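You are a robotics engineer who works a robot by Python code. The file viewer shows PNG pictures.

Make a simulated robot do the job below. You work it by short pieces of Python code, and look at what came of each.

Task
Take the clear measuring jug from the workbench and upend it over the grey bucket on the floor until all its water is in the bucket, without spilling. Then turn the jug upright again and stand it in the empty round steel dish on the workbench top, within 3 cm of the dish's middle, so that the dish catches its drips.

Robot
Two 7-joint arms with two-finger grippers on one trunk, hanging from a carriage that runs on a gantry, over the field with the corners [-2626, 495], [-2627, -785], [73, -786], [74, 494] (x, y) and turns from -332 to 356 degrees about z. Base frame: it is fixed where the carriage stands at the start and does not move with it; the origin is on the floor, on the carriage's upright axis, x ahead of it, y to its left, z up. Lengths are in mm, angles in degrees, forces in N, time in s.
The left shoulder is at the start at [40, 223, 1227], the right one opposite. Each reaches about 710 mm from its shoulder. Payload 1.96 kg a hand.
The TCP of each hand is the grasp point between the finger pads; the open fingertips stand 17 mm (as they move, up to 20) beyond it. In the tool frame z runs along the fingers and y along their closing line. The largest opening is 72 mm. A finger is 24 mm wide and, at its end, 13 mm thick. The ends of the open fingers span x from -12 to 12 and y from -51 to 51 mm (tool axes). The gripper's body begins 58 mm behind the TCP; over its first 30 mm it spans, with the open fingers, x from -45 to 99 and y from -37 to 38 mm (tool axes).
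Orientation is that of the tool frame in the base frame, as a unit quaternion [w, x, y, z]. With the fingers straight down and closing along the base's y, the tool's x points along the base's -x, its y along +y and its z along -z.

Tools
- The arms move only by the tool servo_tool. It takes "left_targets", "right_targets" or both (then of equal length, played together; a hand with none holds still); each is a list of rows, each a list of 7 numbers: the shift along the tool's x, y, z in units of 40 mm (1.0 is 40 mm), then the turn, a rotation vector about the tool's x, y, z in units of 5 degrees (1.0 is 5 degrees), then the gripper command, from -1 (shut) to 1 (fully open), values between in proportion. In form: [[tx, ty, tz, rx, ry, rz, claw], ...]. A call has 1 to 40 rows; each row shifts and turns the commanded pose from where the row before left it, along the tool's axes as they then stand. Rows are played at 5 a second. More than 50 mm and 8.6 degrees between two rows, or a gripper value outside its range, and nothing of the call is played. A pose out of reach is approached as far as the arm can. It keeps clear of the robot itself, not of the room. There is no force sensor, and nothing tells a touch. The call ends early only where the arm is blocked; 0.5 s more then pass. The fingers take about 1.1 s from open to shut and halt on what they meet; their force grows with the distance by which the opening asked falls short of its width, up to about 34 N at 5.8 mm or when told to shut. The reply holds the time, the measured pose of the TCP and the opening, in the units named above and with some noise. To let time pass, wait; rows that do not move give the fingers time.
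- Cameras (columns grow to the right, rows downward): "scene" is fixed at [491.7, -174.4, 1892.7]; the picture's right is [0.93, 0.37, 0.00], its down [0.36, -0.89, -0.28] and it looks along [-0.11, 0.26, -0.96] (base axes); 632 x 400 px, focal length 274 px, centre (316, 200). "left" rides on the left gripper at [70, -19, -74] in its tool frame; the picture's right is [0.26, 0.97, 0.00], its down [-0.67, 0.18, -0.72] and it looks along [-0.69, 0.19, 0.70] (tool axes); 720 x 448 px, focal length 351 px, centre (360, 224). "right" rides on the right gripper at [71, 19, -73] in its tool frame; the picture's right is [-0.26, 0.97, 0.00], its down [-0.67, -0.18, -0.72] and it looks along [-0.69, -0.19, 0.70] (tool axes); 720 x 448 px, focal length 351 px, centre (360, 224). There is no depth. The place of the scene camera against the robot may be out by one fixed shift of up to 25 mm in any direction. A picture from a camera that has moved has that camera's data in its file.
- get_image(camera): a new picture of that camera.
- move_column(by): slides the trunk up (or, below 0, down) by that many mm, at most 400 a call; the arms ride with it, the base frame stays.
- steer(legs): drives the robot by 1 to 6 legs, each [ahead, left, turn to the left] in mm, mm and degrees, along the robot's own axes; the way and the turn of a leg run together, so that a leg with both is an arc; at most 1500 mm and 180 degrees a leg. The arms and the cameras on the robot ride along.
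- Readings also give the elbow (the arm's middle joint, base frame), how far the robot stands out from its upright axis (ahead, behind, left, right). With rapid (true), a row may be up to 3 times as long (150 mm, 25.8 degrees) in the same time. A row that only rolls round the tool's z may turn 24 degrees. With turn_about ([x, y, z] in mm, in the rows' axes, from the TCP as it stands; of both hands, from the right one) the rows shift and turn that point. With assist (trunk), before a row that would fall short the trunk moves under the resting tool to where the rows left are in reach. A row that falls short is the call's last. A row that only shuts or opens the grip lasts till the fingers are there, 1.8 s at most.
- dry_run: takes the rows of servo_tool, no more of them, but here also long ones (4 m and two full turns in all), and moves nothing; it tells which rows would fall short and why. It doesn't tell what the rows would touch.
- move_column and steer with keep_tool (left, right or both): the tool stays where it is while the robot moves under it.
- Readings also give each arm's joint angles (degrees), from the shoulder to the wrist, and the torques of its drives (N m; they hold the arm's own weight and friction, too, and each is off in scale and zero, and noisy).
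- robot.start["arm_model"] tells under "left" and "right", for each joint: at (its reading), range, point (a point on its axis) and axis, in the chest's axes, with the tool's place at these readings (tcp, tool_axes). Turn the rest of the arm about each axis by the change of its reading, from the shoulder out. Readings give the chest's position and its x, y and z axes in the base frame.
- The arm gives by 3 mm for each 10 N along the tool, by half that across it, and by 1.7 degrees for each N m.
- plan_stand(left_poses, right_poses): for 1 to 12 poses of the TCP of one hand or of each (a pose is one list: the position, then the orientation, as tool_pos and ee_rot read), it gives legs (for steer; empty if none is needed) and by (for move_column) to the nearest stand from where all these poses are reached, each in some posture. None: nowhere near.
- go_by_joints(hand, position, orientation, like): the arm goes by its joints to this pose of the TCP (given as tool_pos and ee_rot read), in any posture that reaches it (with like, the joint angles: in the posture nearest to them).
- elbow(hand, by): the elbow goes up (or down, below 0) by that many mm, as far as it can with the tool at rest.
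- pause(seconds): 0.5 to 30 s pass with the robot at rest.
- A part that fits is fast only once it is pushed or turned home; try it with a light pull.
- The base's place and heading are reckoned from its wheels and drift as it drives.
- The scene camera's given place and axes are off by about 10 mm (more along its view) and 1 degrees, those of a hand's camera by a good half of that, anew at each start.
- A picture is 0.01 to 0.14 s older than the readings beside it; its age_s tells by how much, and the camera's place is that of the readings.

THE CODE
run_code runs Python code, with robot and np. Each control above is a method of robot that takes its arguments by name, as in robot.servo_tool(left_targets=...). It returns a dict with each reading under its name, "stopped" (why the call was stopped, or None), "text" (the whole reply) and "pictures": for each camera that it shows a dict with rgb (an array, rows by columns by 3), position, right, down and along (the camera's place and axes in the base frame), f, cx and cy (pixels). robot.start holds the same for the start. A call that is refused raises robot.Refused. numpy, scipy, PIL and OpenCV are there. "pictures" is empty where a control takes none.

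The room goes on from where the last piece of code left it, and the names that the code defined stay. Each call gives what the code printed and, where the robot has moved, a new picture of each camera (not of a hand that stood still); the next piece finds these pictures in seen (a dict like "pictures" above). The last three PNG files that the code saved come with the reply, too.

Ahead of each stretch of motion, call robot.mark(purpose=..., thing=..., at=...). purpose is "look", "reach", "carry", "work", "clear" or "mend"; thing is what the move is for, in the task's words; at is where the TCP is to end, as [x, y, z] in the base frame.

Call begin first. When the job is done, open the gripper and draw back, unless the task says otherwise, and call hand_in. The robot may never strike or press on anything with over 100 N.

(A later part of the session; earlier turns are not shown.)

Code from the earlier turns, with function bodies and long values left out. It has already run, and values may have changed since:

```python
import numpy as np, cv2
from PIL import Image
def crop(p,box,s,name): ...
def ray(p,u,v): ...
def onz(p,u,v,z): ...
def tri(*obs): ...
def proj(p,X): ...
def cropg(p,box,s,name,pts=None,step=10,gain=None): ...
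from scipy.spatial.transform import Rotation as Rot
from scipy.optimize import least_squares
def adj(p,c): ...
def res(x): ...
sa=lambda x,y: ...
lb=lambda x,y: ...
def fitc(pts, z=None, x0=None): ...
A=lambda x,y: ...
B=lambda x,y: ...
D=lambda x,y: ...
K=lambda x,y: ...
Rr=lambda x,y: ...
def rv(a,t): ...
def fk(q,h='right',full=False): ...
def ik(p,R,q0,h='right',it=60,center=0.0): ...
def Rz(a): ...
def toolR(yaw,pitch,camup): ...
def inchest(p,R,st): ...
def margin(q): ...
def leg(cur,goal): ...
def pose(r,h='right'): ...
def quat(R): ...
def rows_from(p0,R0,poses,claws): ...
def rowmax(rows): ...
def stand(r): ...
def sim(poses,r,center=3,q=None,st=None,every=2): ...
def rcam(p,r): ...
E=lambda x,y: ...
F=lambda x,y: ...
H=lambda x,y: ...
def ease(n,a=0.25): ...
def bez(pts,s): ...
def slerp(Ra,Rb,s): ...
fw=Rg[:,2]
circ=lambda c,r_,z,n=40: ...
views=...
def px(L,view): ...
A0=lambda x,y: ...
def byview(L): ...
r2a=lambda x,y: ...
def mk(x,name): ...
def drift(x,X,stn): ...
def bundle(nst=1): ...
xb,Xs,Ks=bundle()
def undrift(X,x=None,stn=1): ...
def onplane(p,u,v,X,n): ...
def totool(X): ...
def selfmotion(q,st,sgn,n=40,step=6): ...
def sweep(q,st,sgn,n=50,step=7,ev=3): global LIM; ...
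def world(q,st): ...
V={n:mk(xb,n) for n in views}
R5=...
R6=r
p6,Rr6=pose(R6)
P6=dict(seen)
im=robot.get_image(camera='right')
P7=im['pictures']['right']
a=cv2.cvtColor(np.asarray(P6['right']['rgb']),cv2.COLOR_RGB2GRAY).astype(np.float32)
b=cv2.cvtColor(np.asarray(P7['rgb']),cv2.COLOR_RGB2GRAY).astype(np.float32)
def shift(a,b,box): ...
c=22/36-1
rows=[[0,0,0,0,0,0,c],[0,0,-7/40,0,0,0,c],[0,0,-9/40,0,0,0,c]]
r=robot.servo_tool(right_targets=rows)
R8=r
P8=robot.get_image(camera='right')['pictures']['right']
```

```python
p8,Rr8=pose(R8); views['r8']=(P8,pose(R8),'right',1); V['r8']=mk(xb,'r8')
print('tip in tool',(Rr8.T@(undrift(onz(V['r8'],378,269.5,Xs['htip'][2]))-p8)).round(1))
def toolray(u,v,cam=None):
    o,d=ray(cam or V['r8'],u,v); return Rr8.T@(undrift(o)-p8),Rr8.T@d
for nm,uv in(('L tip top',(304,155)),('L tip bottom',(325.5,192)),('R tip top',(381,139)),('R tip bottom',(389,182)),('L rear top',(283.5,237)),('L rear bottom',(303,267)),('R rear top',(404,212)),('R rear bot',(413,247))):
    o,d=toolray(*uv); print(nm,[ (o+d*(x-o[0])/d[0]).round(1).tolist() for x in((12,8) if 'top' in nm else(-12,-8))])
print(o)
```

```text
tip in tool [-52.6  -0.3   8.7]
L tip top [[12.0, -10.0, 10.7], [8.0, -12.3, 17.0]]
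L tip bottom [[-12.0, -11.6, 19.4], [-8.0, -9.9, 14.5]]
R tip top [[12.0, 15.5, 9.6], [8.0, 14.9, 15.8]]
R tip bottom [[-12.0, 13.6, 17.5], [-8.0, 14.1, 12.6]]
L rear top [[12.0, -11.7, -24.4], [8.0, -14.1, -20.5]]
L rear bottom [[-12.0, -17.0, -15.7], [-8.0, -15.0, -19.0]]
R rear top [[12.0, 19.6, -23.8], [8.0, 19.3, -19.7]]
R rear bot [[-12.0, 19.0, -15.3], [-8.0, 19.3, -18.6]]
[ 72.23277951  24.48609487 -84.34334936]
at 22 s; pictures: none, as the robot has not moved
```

```python
rows=[[0,0,-3/40,0,0,0,c],[0,0,0,0,0,0,-1]]
robot.mark(purpose="reach",thing="clear measuring jug",at=[float(v) for v in p8-Rr8[:,2]*3])
r=robot.servo_tool(right_targets=rows); R9=r; print(r['time_s'],r['right_gripper_width'],r['right_tool_pos'],r['right_ee_rot'],r['right_joint torques'])
P9=robot.get_image(camera='right')['pictures']['right']
cropg(P9,(250,20,470,330),4,'a.png',step=20,gain=(30,190))
```

```text
22.9 9.8 [682.3, 374.9, 985.6] [-0.459, 0.538, 0.454, 0.541] [8.6, 8.07, 3.4, -2.77, -1.85, 0.31, -0.07]
at 23 s; pictures: scene, right, a.png
```

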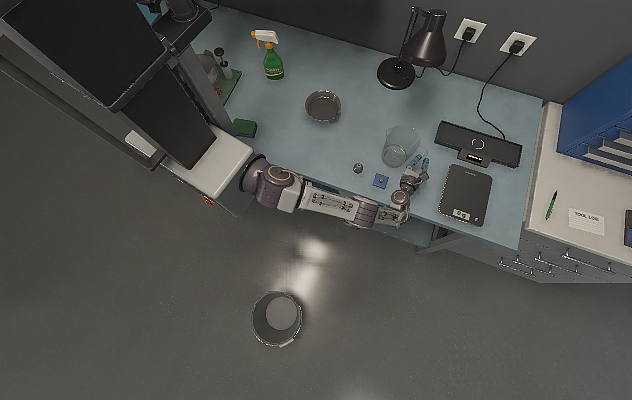

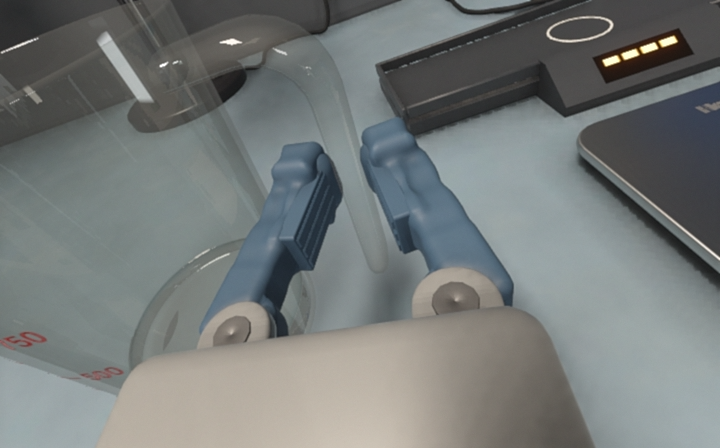

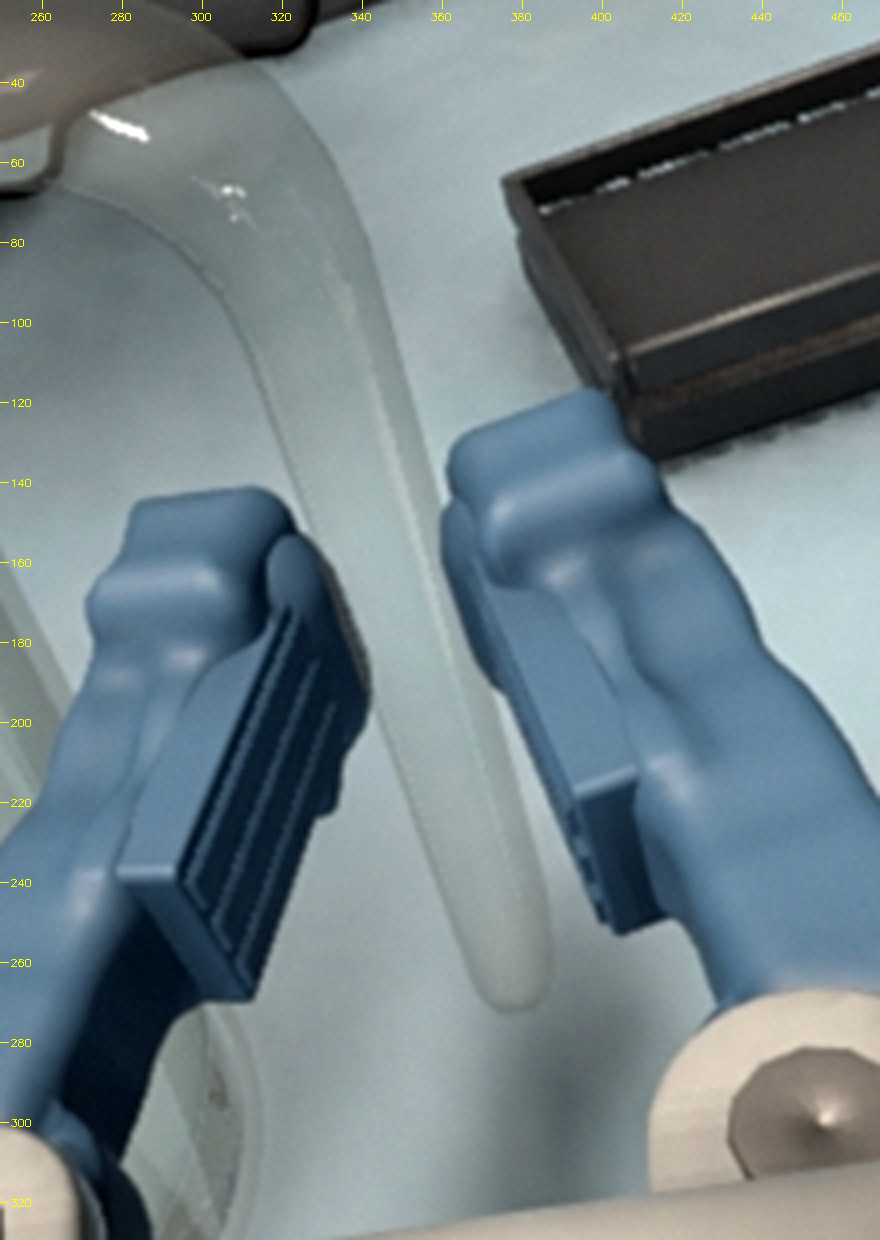

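```python
p9,Rr9=pose(R9)
poses=[(p9+np.array([0,0,58])*s+fw*8*s*s,Rr9) for s in ease(7,.4)]
rows=rows_from(p9,Rr9,poses,-1)
d=robot.dry_run(right_targets=rows); print(d['text'])
if 'every row is in reach' in d['text']:
    robot.mark(purpose="carry",thing="clear measuring jug",at=[float(v) for v in poses[-1][0]])
    r=robot.servo_tool(right_targets=rows); R10=r; print(r['text'])
    P10=robot.get_image(camera='right')['pictures']['right']
    cropg(P10,(250,20,470,330),4,'a.png',step=20,gain=(30,190))
    cropg(robot.get_image(camera='scene')['pictures']['scene'],(375,100,450,195),12,'c.png',step=5,gain=(40,180))
```

```text
every row is in reach
time_s: 25.5
left_tool_pos: [-226.8, 453.4, 1243.8]
left_ee_rot: [0.0, -0.633, 0.774, 0.001]
left_gripper_width: 71.9
left_joint angles: [168.8, 3.4, -26.1, 96.9, -6.0, -71.5, -20.5]
left_joint torques: [7.63, -3.62, 0.08, -5.69, 0.11, -0.02, 0.09]
left_elbow: [-164.3, 190.1, 1476.3]
right_tool_pos: [685.6, 382.9, 1043.6]
right_ee_rot: [-0.456, 0.537, 0.457, 0.543]
right_gripper_width: 10.4
right_joint angles: [71.1, 78.7, 56.1, 67.5, -52.7, -4.8, 103.8]
right_joint torques: [9.47, 5.04, 6.19, -2.15, -2.4, 0.3, 0.19]
right_elbow: [543.9, 35.6, 1187.2]
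right joints allow a turn about the tool's z of: [70.0, -360.0]
trunk travel left (down, up): [-550.0, 290.0]
robot x, y, heading: [58.6, 30.3, 78.8]
stands out: [491.0, 94.0, 416.0, 592.0]
chest position: [58.5, 29.8, 1225.8]
chest axes: [[0.1992, 0.98, -0.0001], [-0.98, 0.1992, 0.0001], [0.0001, 0.0001, 1.0]]
at 26 s; pictures: scene, right, a.png, c.png
```

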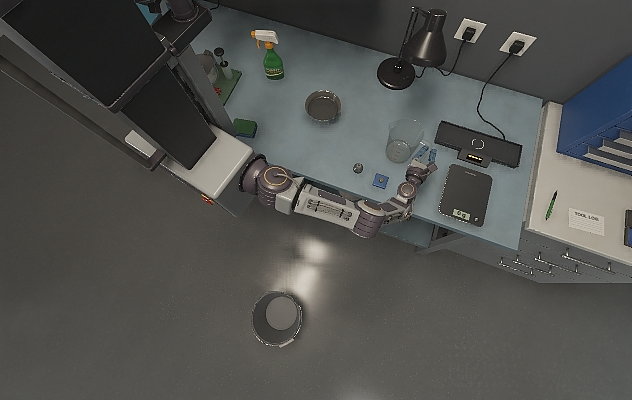

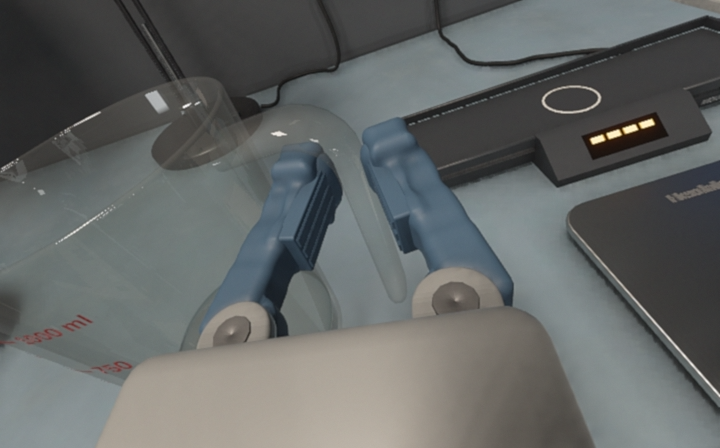

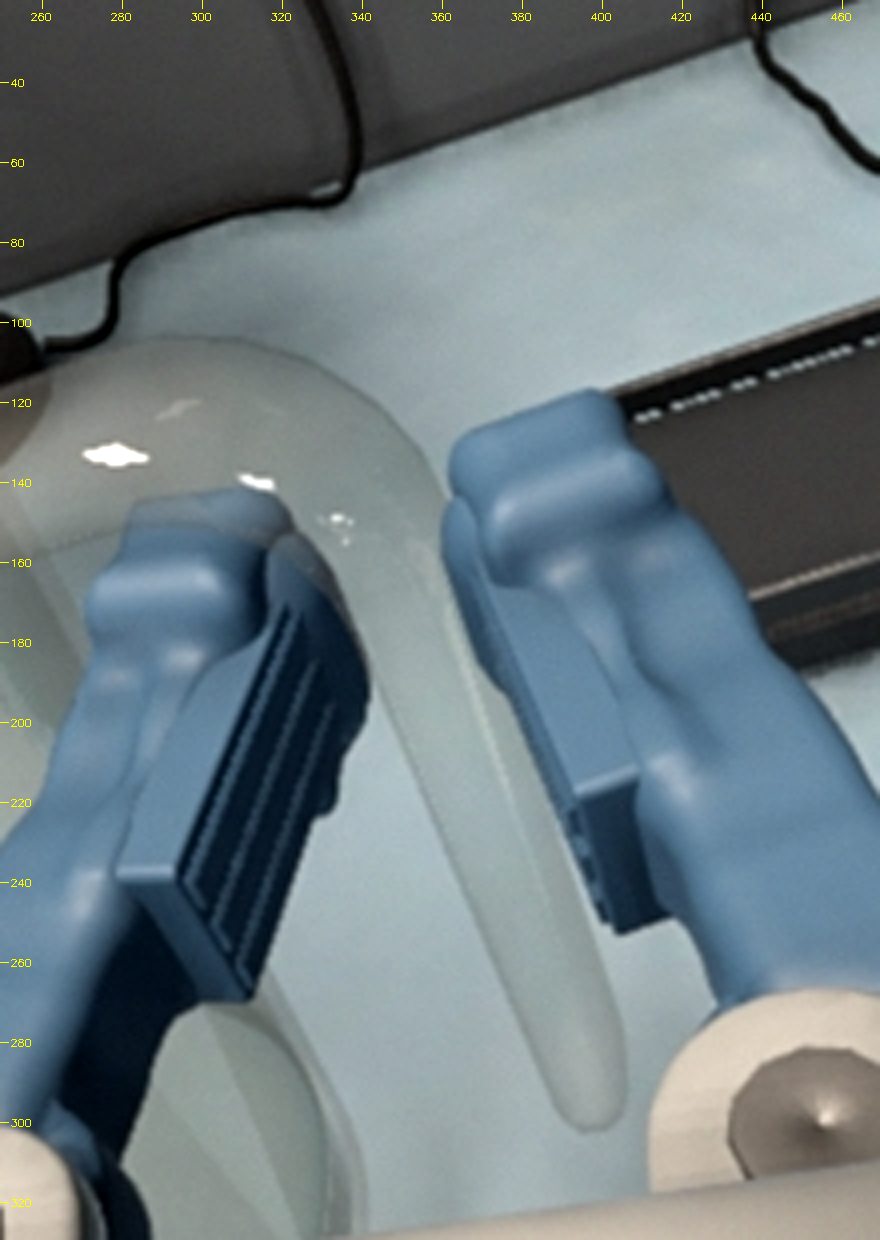

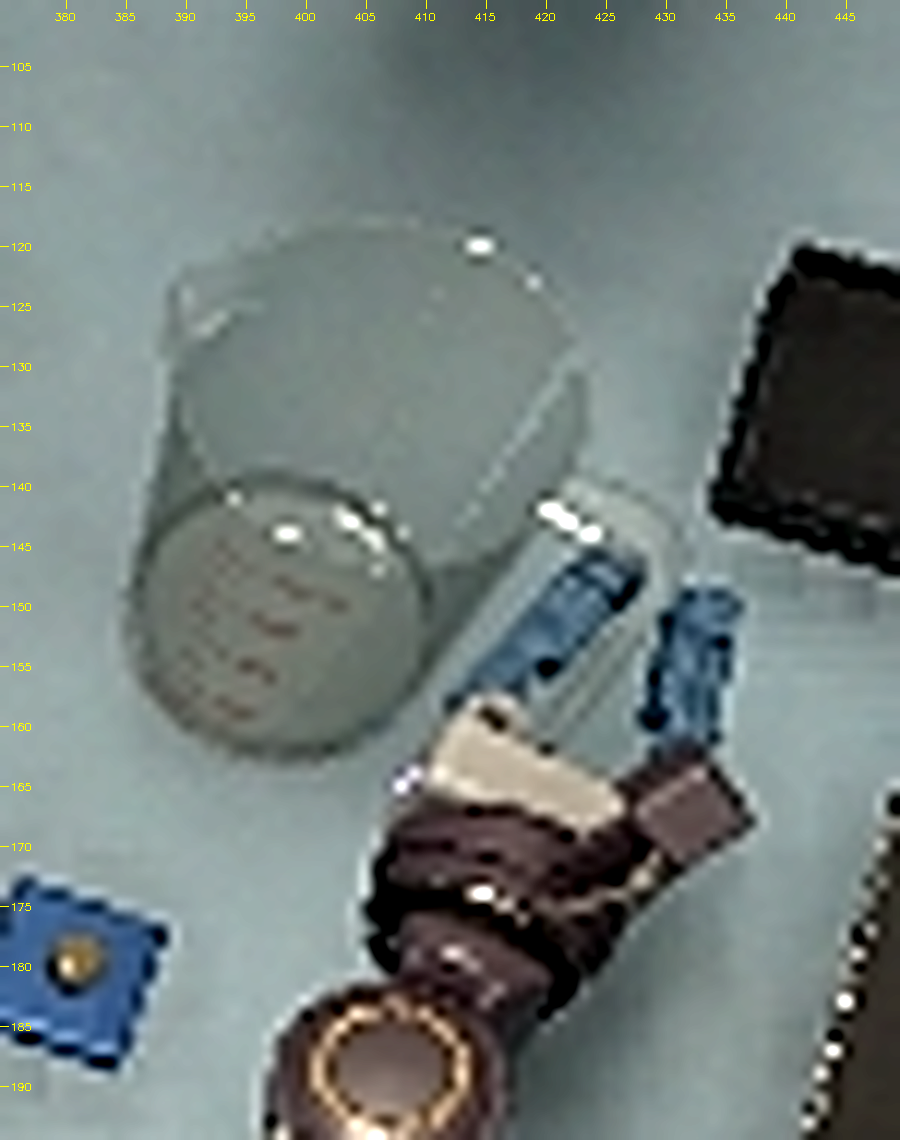

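```python
p10,Rr10=pose(R10); views['r10']=(P10,pose(R10),'right',1); V['r10']=mk(xb,'r10')
PS10=robot.get_image(camera='scene')['pictures']['scene']
cropg(P10,(0,60,360,400),3,'a.png',step=20,gain=(30,170))
cropg(P9,(0,0,360,400),3,'b.png',step=20,gain=(30,170))
print(robot.get_image(camera='right')['text'])
```

```text
taken
at 26 s; pictures: a.png, b.png
```

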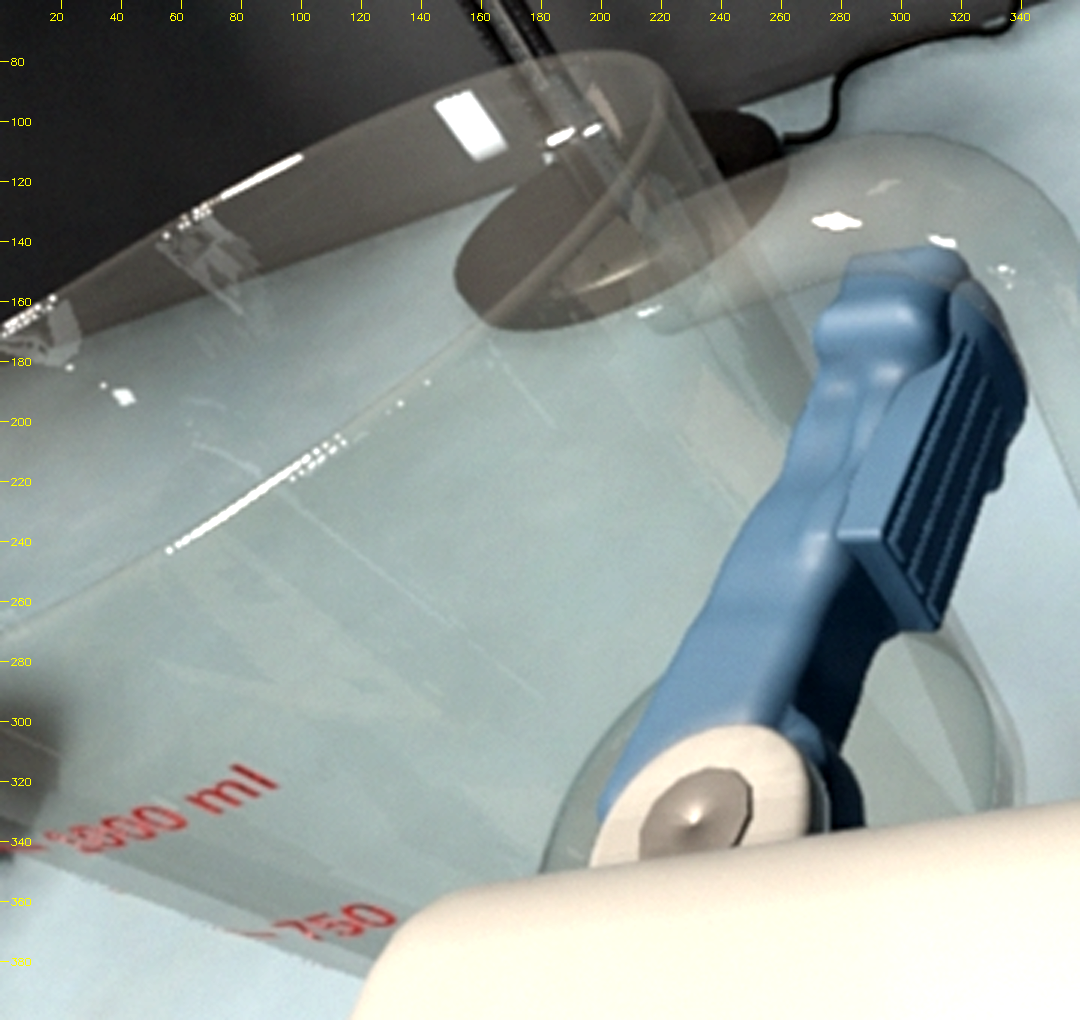

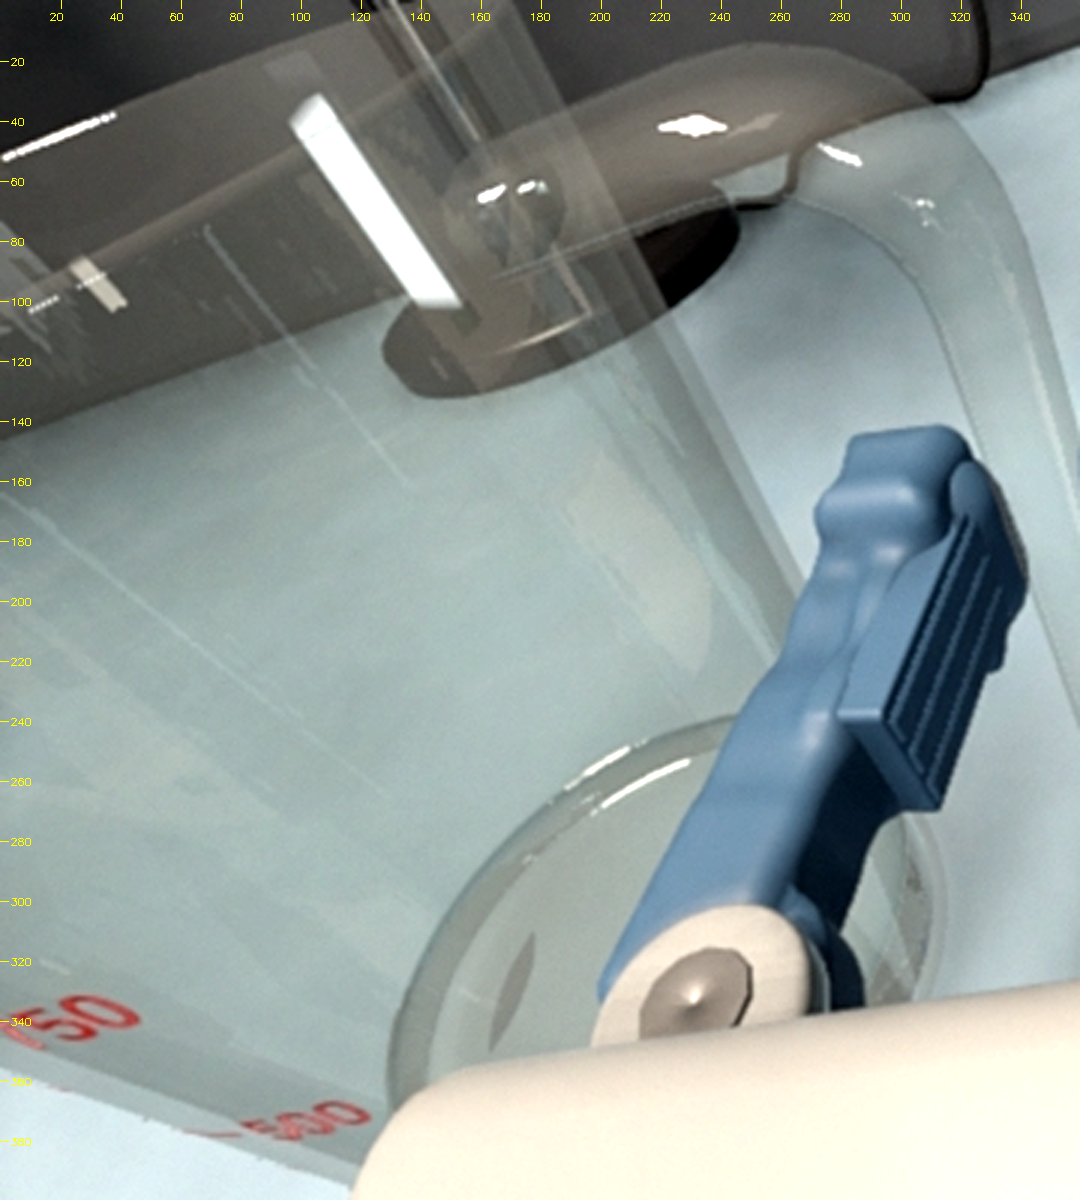

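```python
J0=np.array([*Ks['rim'][:2],Ks['rim'][3]]); RJ0=Rz(-10.3); RR_=59.5
def oncone(cam,u,v):
    o,d=ray(cam,u,v)
    f=lambda t:np.linalg.norm((o+d*t-J0)[:2])-(RR_-1-(J0[2]-(o+d*t)[2])*0.08)
    ts=np.arange(50,400,.2); t=next(t for t in ts if f(t)<0); return RJ0.T@(o+d*t-J0)
feat={'l':oncone(V['r4'],155.5-2.5,189-1),'0':oncone(V['r4'],176-2.5,247-1),'tip':RJ0.T@(Xs['htip']-J0),'spout':RJ0.T@(np.array([524.9,419,1040.5])-J0)}
print({k:v.round(1) for k,v in feat.items()})
def fitjug(pts,rims,x0,show=True):
    th=np.linspace(0,2*np.pi,720); ring=np.c_[(RR_)*np.cos(th),RR_*np.sin(th),0*th]
    def res(x):
        R=Rot.from_rotvec(np.radians(x[3:])).as_matrix()@x0[1]; c=x0[0]+x[:3]; r=[]
        for cam,k,uv,sg in pts: r+=list((proj(cam,c+R@feat[k])-uv)/sg)
        for cam,L,sg in rims:
            q=proj(cam,c+ring@R.T)
            for uv in L:
                i=np.argmin(np.linalg.norm(q-uv,axis=1)); t=q[(i+1)%719]-q[i-1]; t/=np.linalg.norm(t); r.append(((q[i]-uv)@[-t[1],t[0]])/sg)
        return np.array(r+list(x[:3]/100)+list(x[3:]/50))
    s=least_squares(res,np.zeros(6),diff_step=None)
    R=Rot.from_rotvec(np.radians(s.x[3:])).as_matrix()@x0[1]; c=x0[0]+s.x[:3]
    if show: print('res',s.fun.round(1))
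    return c,R
a3=lambda x,y:(x/3-.5,60+y/3-.5); sc=lambda x,y:(375+x/12-.5,100+y/12-.5)
rimH=[a3(*q) for q in[(30,312),(165,228),(300,153),(420,96),(520,64),(610,50),(665,85),(640,165),(560,260),(430,370),(300,468),(170,555),(20,630)]]
rimSc=[sc(*q) for q in[(290,232),(380,218),(480,240),(540,285),(585,400),(560,500),(480,560),(180,400)]]
cJ,RJ=fitjug([(V['r10'],'l',a3(252,767),1.5),(V['r10'],'0',a3(373,917),1.5),(V['r10'],'tip',(397.5,294),1.5),(V['scene'],'spout',sc(178,272),.8)],[(V['r10'],rimH,1.5),(V['scene'],rimSc,.6)],(J0+[0,0,40],RJ0))
def report(cJ,RJ,p,R):
    ct=R.T@(undrift(cJ)-p); Rt=R.T@RJ
    print('rim centre',cJ.round(1),'up',RJ[:,2].round(3),'handle dir',RJ[:,0].round(3))
    print('tool: rim centre',ct.round(1),'tip',(ct+Rt@feat['tip']).round(1),'bar@-60',(ct+Rt@[94,0,-50]).round(1),'up',Rt[:,2].round(3),'hdir',Rt[:,0].round(3))
    return ct,Rt
cT,RT=report(cJ,RJ,p10,Rr10)
print('before'); report(J0+[-2,-2,0],RJ0,p9,Rr9)
```

```text
{'l': array([ 20.5, -52.9, -21.5]), '0': array([  7.9, -53.7, -51.6]), 'tip': array([  92.5,   -0.1, -109.4]), 'spout': array([-72. ,  -0.5,  -1.2])}
res [-3.1 -1.1 -0.1 -0.1  0.4 -2.7 -1.8  1.2  0.1  0.2 -0.2 -0.8 -0.3 -0.2
  1.4  0.5  0.2  0.9  0.4 -0.3  1.1  0.3  0.2 -0.1  0.3  1.6  0.1 -0.9
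  0.1 -0.   0.1 -0.1 -0.  -0.1 -0. ]
rim centre [ 593.4  419.1 1069.4] up [-0.06   0.039  0.997] handle dir [ 0.977 -0.201  0.067]
tool: rim centre [ 26.3 -97.8  20.1] tip [-77.2   0.9  12.9] bar@-60 [-17.9  -1.1  15. ] up [ 0.998 -0.059  0.034] hdir [ 0.06   0.998 -0.036]
before
rim centre [ 593.8  404.6 1041.7] up [0. 0. 1.] handle dir [ 0.984 -0.179  0.   ]
tool: rim centre [ 55.8 -93.3  14.7] tip [-53.3  -0.6  12.5] bar@-60 [ 6.   0.8 13. ] up [ 1.    -0.003  0.008] hdir [ 0.003  1.    -0.013]
at 26 s; pictures: none, as the robot has not moved
```

```python
poses=[(p10+np.array([0,0,-38])*s,Rr10) for s in ease(6,.45)]
rows=rows_from(p10,Rr10,poses,-1)
robot.mark(purpose="mend",thing="clear measuring jug",at=[float(v) for v in poses[-1][0]])
r=robot.servo_tool(right_targets=rows); R11=r
def brief(r): print(r['time_s'],r['stopped'],'w',r['right_gripper_width'],r['right_tool_pos'],r['right_ee_rot'],r['right_joint angles'],r['right_joint torques'])
brief(r)
P11=robot.get_image(camera='right')['pictures']['right']
cropg(P11,(250,20,470,330),4,'a.png',step=20,gain=(30,190))
```

```text
27.4 None w 9.5 [687.4, 382.2, 1009.8] [-0.461, 0.536, 0.45, 0.546] [60.0, 70.4, 56.7, 54.6, -61.6, -1.1, 111.7] [4.23, 3.34, 0.69, -0.17, 0.23, -0.88, -0.12]
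at 27 s; pictures: scene, right, a.png
```

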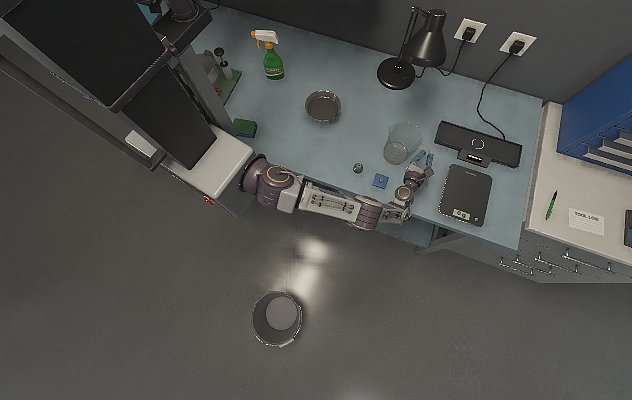

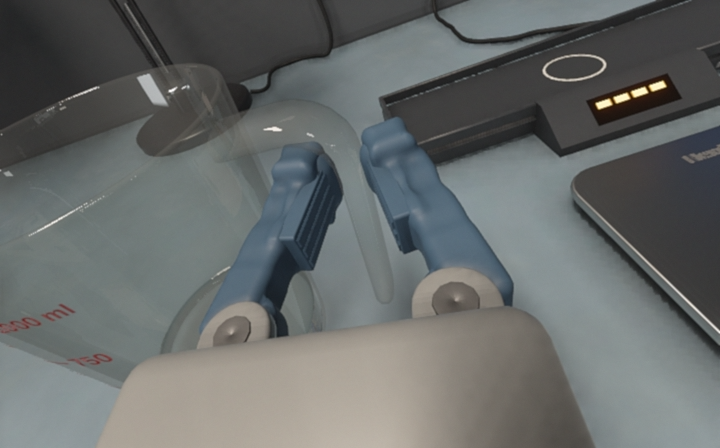

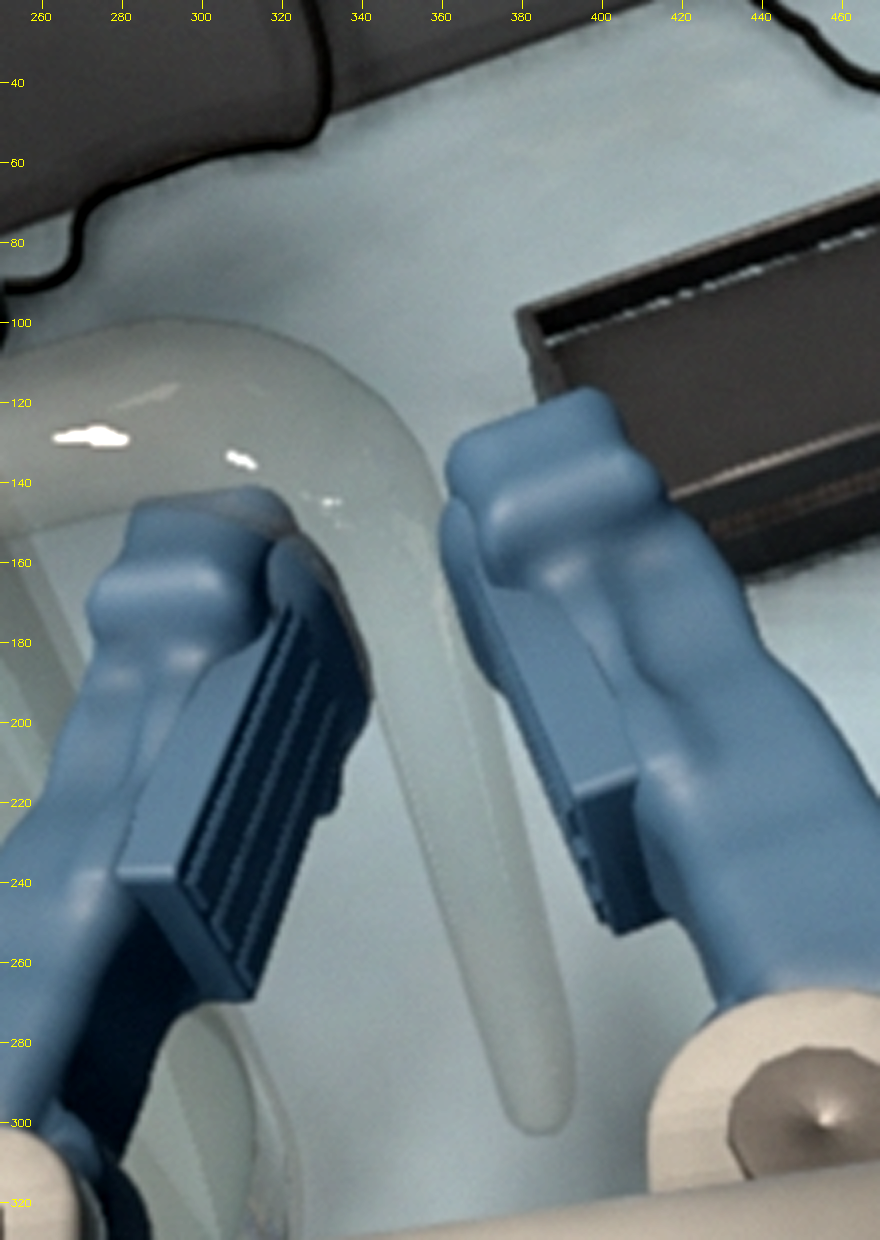

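```python
p11,Rr11=pose(R11)
c=23/36-1
Rn=Rr9@rv([0,0,1],2.0)
pc=p10+[0,0,-38]
A1=pc+[0,0,3.5]
A2=np.array([*(A1+fw*4.5)[:2],994.])
rows=rows_from(pc,Rr10,[(A1,Rr10),(A1,Rr10),(A1+(A2-A1)*.45,slerp(Rr10,Rn,.5)),(A2,Rn)],[-1,c,c,c])
rows[1][:6]=[0]*6
robot.mark(purpose="mend",thing="clear measuring jug",at=[float(v) for v in A2])
r=robot.servo_tool(right_targets=rows); R12=r; brief(r); print(A2)
P12=robot.get_image(camera='right')['pictures']['right']
p12,Rr12=pose(R12); views['r12']=(P12,pose(R12),'right',1); V['r12']=mk(xb,'r12')
cropg(P12,(250,20,470,330),4,'a.png',step=20,gain=(30,190))
```

```text
29.7 None w 22.8 [685.5, 386.5, 993.5] [-0.468, 0.549, 0.442, 0.532] [56.0, 67.0, 58.1, 49.1, -62.3, -0.5, 116.5] [7.89, 6.78, 3.91, -3.11, -1.87, 0.47, 0.02]
[686.3814168  387.33163489 994.        ]
at 30 s; pictures: scene, right, a.png
```

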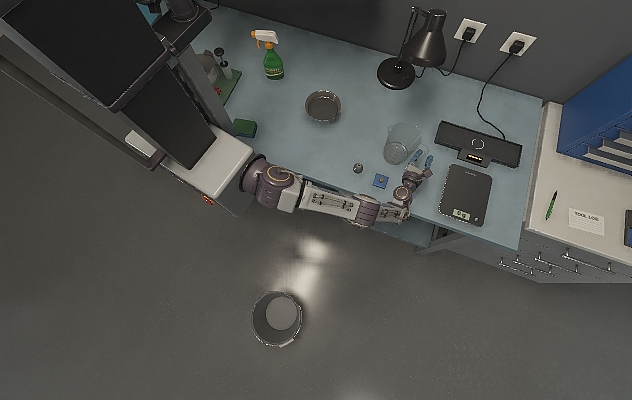

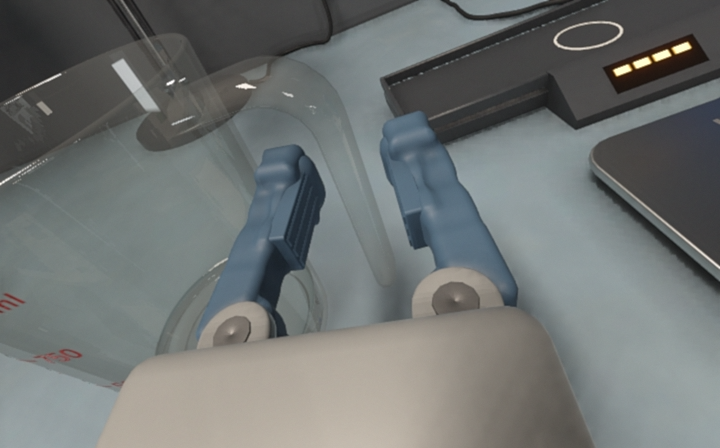

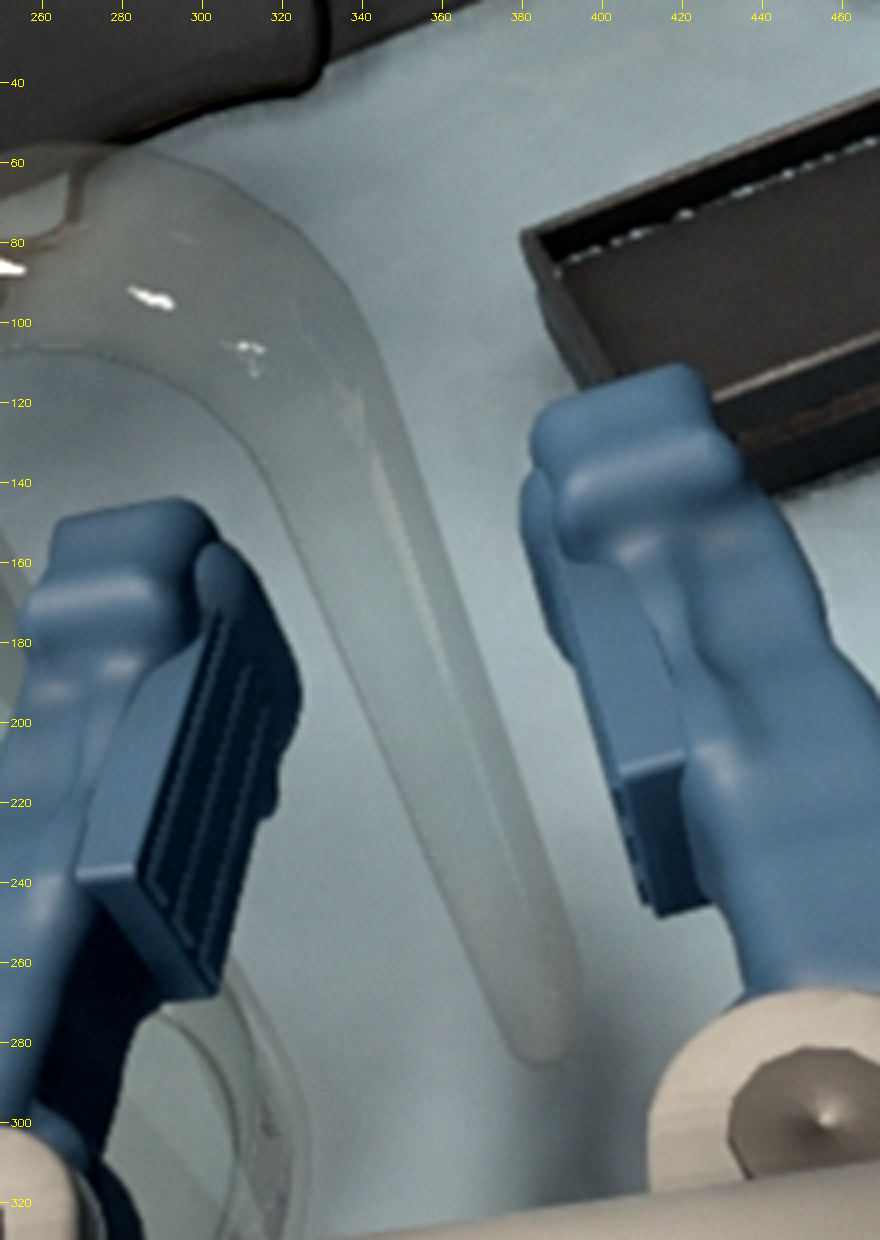

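```python
t=(Rr12.T@(undrift(onz(V['r12'],385.5,278,Xs['htip'][2]))-p12)); print('tip in tool',t.round(1))
if 7<t[2]<13:
    robot.mark(purpose="reach",thing="clear measuring jug",at=[float(v) for v in p12])
    r=robot.servo_tool(right_targets=[[0,0,0,0,0,0,-1]]); brief(r)
    Pa=robot.get_image(camera='right')['pictures']['right']
    r=robot.pause(seconds=1.0); brief(r); R13=r
    P13=robot.get_image(camera='right')['pictures']['right']
    g=lambda p:cv2.cvtColor(np.asarray(p['rgb']),cv2.COLOR_RGB2GRAY).astype(np.float32)
    for n,box in(('tip',(360,260,405,295)),('hl',(230,70,325,120)),('dock',(540,10,700,90))): print(n,shift(g(P12),g(Pa),box),shift(g(Pa),g(P13),box))
    cropg(P13,(250,20,470,330),4,'a.png',step=20,gain=(30,190))
```

```text
tip in tool [-61.3  -1.1  10.5]
30.6 None w 10.2 [685.3, 386.5, 993.4] [-0.469, 0.548, 0.444, 0.532] [55.9, 66.9, 58.1, 49.0, -62.4, -0.6, 116.5] [8.84, 7.73, 3.63, -2.77, -1.61, 0.44, -0.02]
31.6 None w 10.2 [685.4, 386.5, 993.4] [-0.469, 0.549, 0.442, 0.532] [55.9, 66.9, 58.1, 49.1, -62.4, -0.5, 116.5] [8.77, 7.63, 3.53, -2.81, -1.71, 0.34, -0.05]
tip (array([2.88, 2.62], dtype=float32), 0.971) (array([3.32, 7.49], dtype=float32), 0.963)
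hl (array([ 0.64, -1.93], dtype=float32), 0.986) (array([-0.01, -0.02], dtype=float32), 0.999)
dock (array([ 0.63, -0.52], dtype=float32), 0.998) (array([-0.44,  0.1 ], dtype=float32), 0.997)
at 32 s; pictures: scene, right, a.png
```

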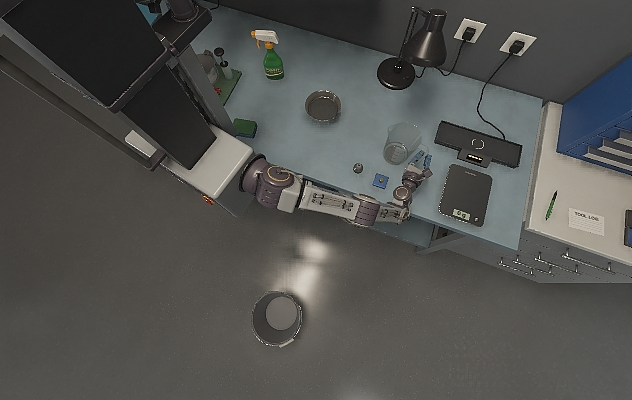

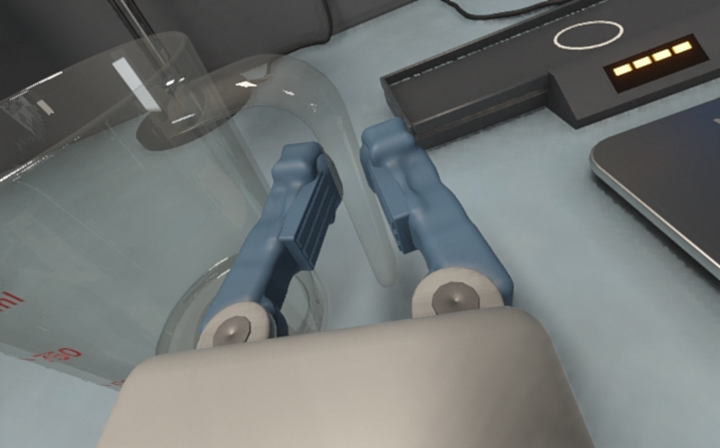

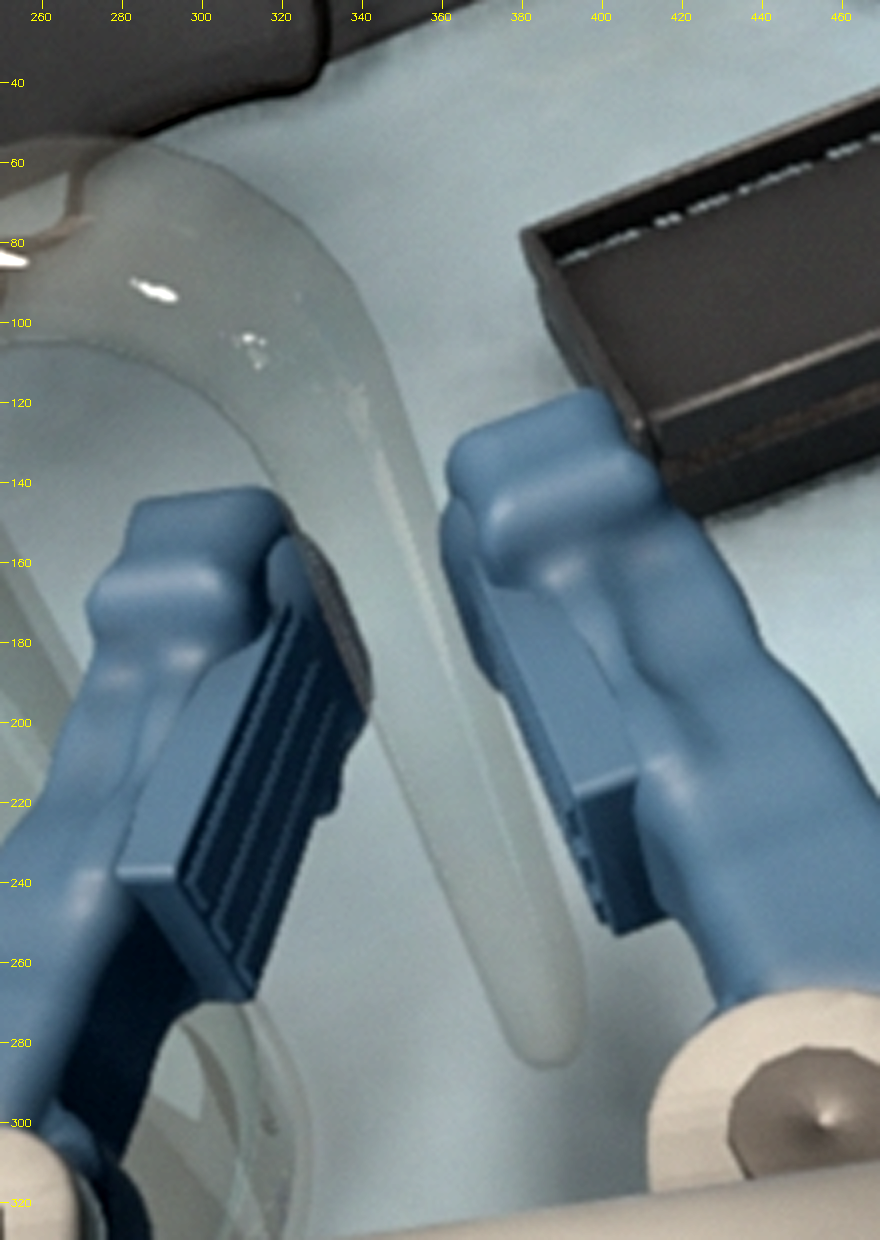

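```python
p13,Rr13=pose(R13)
poses=[(p13+np.array([0,0,z]),Rr13) for z in(3,9,15,18)]
robot.mark(purpose="carry",thing="clear measuring jug",at=[float(v) for v in p13+[0,0,55]])
r=robot.servo_tool(right_targets=rows_from(p13,Rr13,poses,-1)); brief(r); R14=r
ims=[]
for k in range(4):
    o=robot.get_image(camera='right'); ims.append(o['pictures']['right']); print({a:b for a,b in o.items() if a in('time_s','text','right_gripper_width')},ims[-1]['age_s'])
Image.fromarray(np.hstack([cv2.resize(np.asarray(p['rgb'])[20:330,220:430],None,fx=1.5,fy=1.5) for p in [P13]+ims])).save('a.png')
```

```text
33.0 None w 10.2 [683.9, 386.1, 1009.1] [-0.47, 0.548, 0.445, 0.531] [61.2, 70.6, 56.5, 55.2, -60.0, -2.0, 113.5] [8.85, 6.48, 5.49, -3.11, -2.5, 0.44, 0.25]
{'text': 'taken'} 0.105
{'text': 'taken'} 0.105
{'text': 'taken'} 0.105
{'text': 'taken'} 0.105
at 33 s; pictures: scene, right, a.png
```

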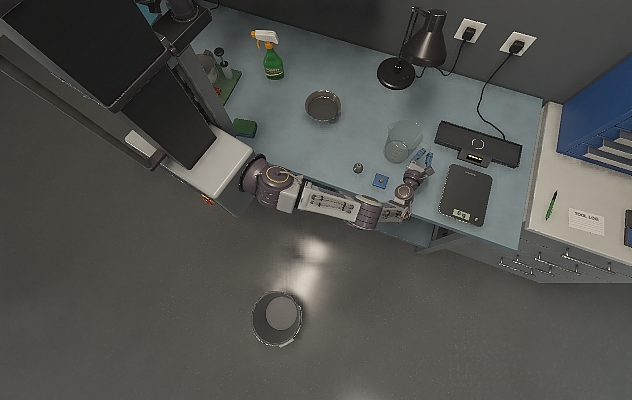

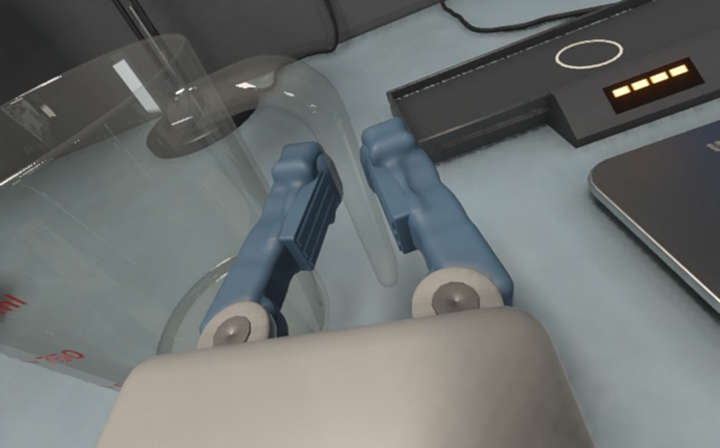

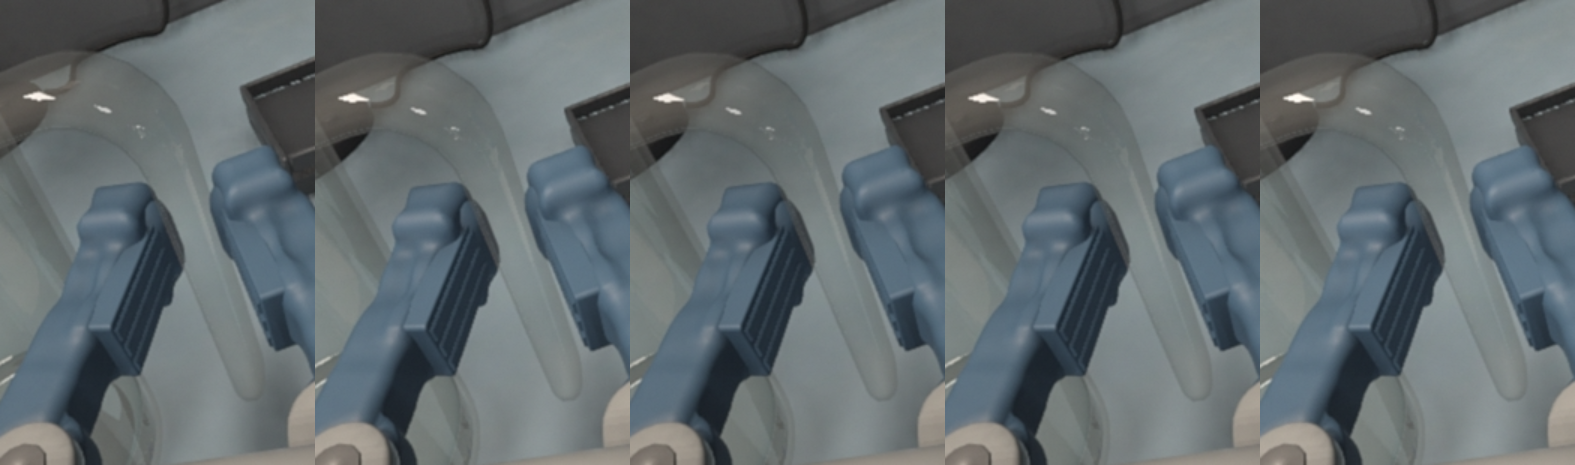

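```python
p14,Rr14=pose(R14)
poses=[(p14+np.array([0,0,38])*s+fw*4*s,Rr14) for s in ease(5,.45)]
rows=rows_from(p14,Rr14,poses,-1)
robot.mark(purpose="carry",thing="clear measuring jug",at=[float(v) for v in poses[-1][0]])
r=robot.servo_tool(right_targets=rows); brief(r); R15=r
P15=robot.get_image(camera='right')['pictures']['right']
Image.fromarray(np.hstack([cv2.resize(np.asarray(p['rgb'])[20:400,0:430],None,fx=1.5,fy=1.5) for p in [P13,P15]])).save('a.png')
```

```text
34.6 None w 10.2 [683.9, 390.6, 1048.6] [-0.471, 0.549, 0.443, 0.53] [73.3, 78.2, 55.4, 67.3, -51.1, -4.9, 106.9] [9.22, 4.6, 6.1, -2.21, -2.45, 0.27, 0.17]
at 35 s; pictures: scene, right, a.png
```

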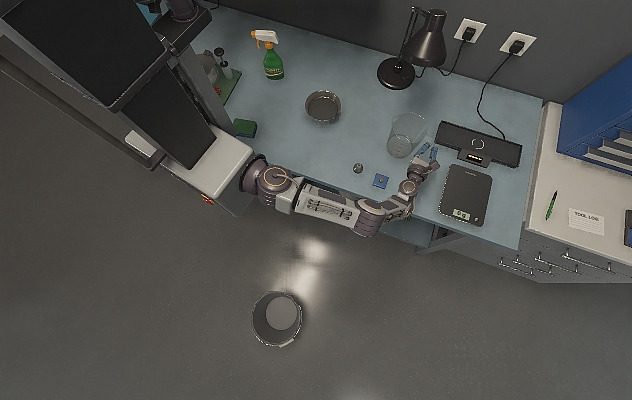

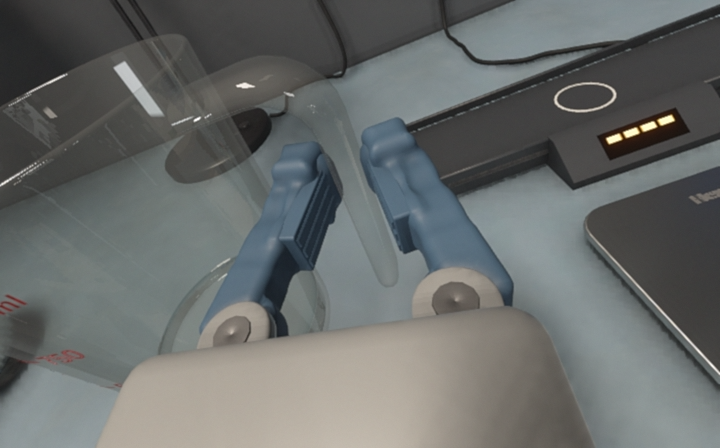

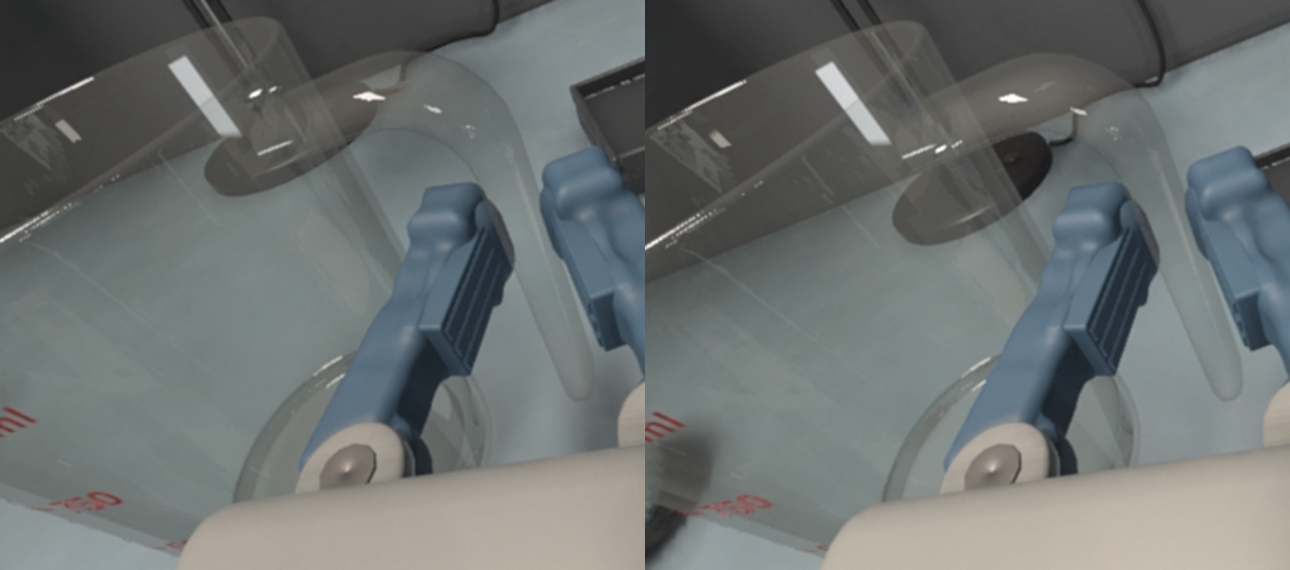

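```python
p15,Rr15=pose(R15)
views['r15']=(P15,pose(R15),'right',1); V['r15']=mk(xb,'r15')
print('device knob',tri((V['scene'],220,51),(V['l1'],326,110)),'bottle top',tri((V['scene'],275,34),(V['l1'],85,240)))
Kb=lambda x,y:(V['scene'],230+x/8-.5,270+y/8-.5)
print('bucket bottom',fitc([Kb(287,345),Kb(540,345),Kb(415,212),Kb(410,482)],8))
cropg(P15,(0,20,420,400),3,'a.png',step=20,gain=(30,170))
cropg(robot.get_image(camera='scene')['pictures']['scene'],(375,100,450,195),12,'c.png',step=5,gain=(40,180))
```

```text
device knob (array([-196.6,  524.8, 1042.2]), [1.7, 1.7]) bottle top (array([  11.9,  622.6, 1107.6]), [1.3, 1.3])
bucket bottom (array([ 328.9, -413.9,  101.8]), np.float64(0.5))
at 35 s; pictures: a.png, c.png
```

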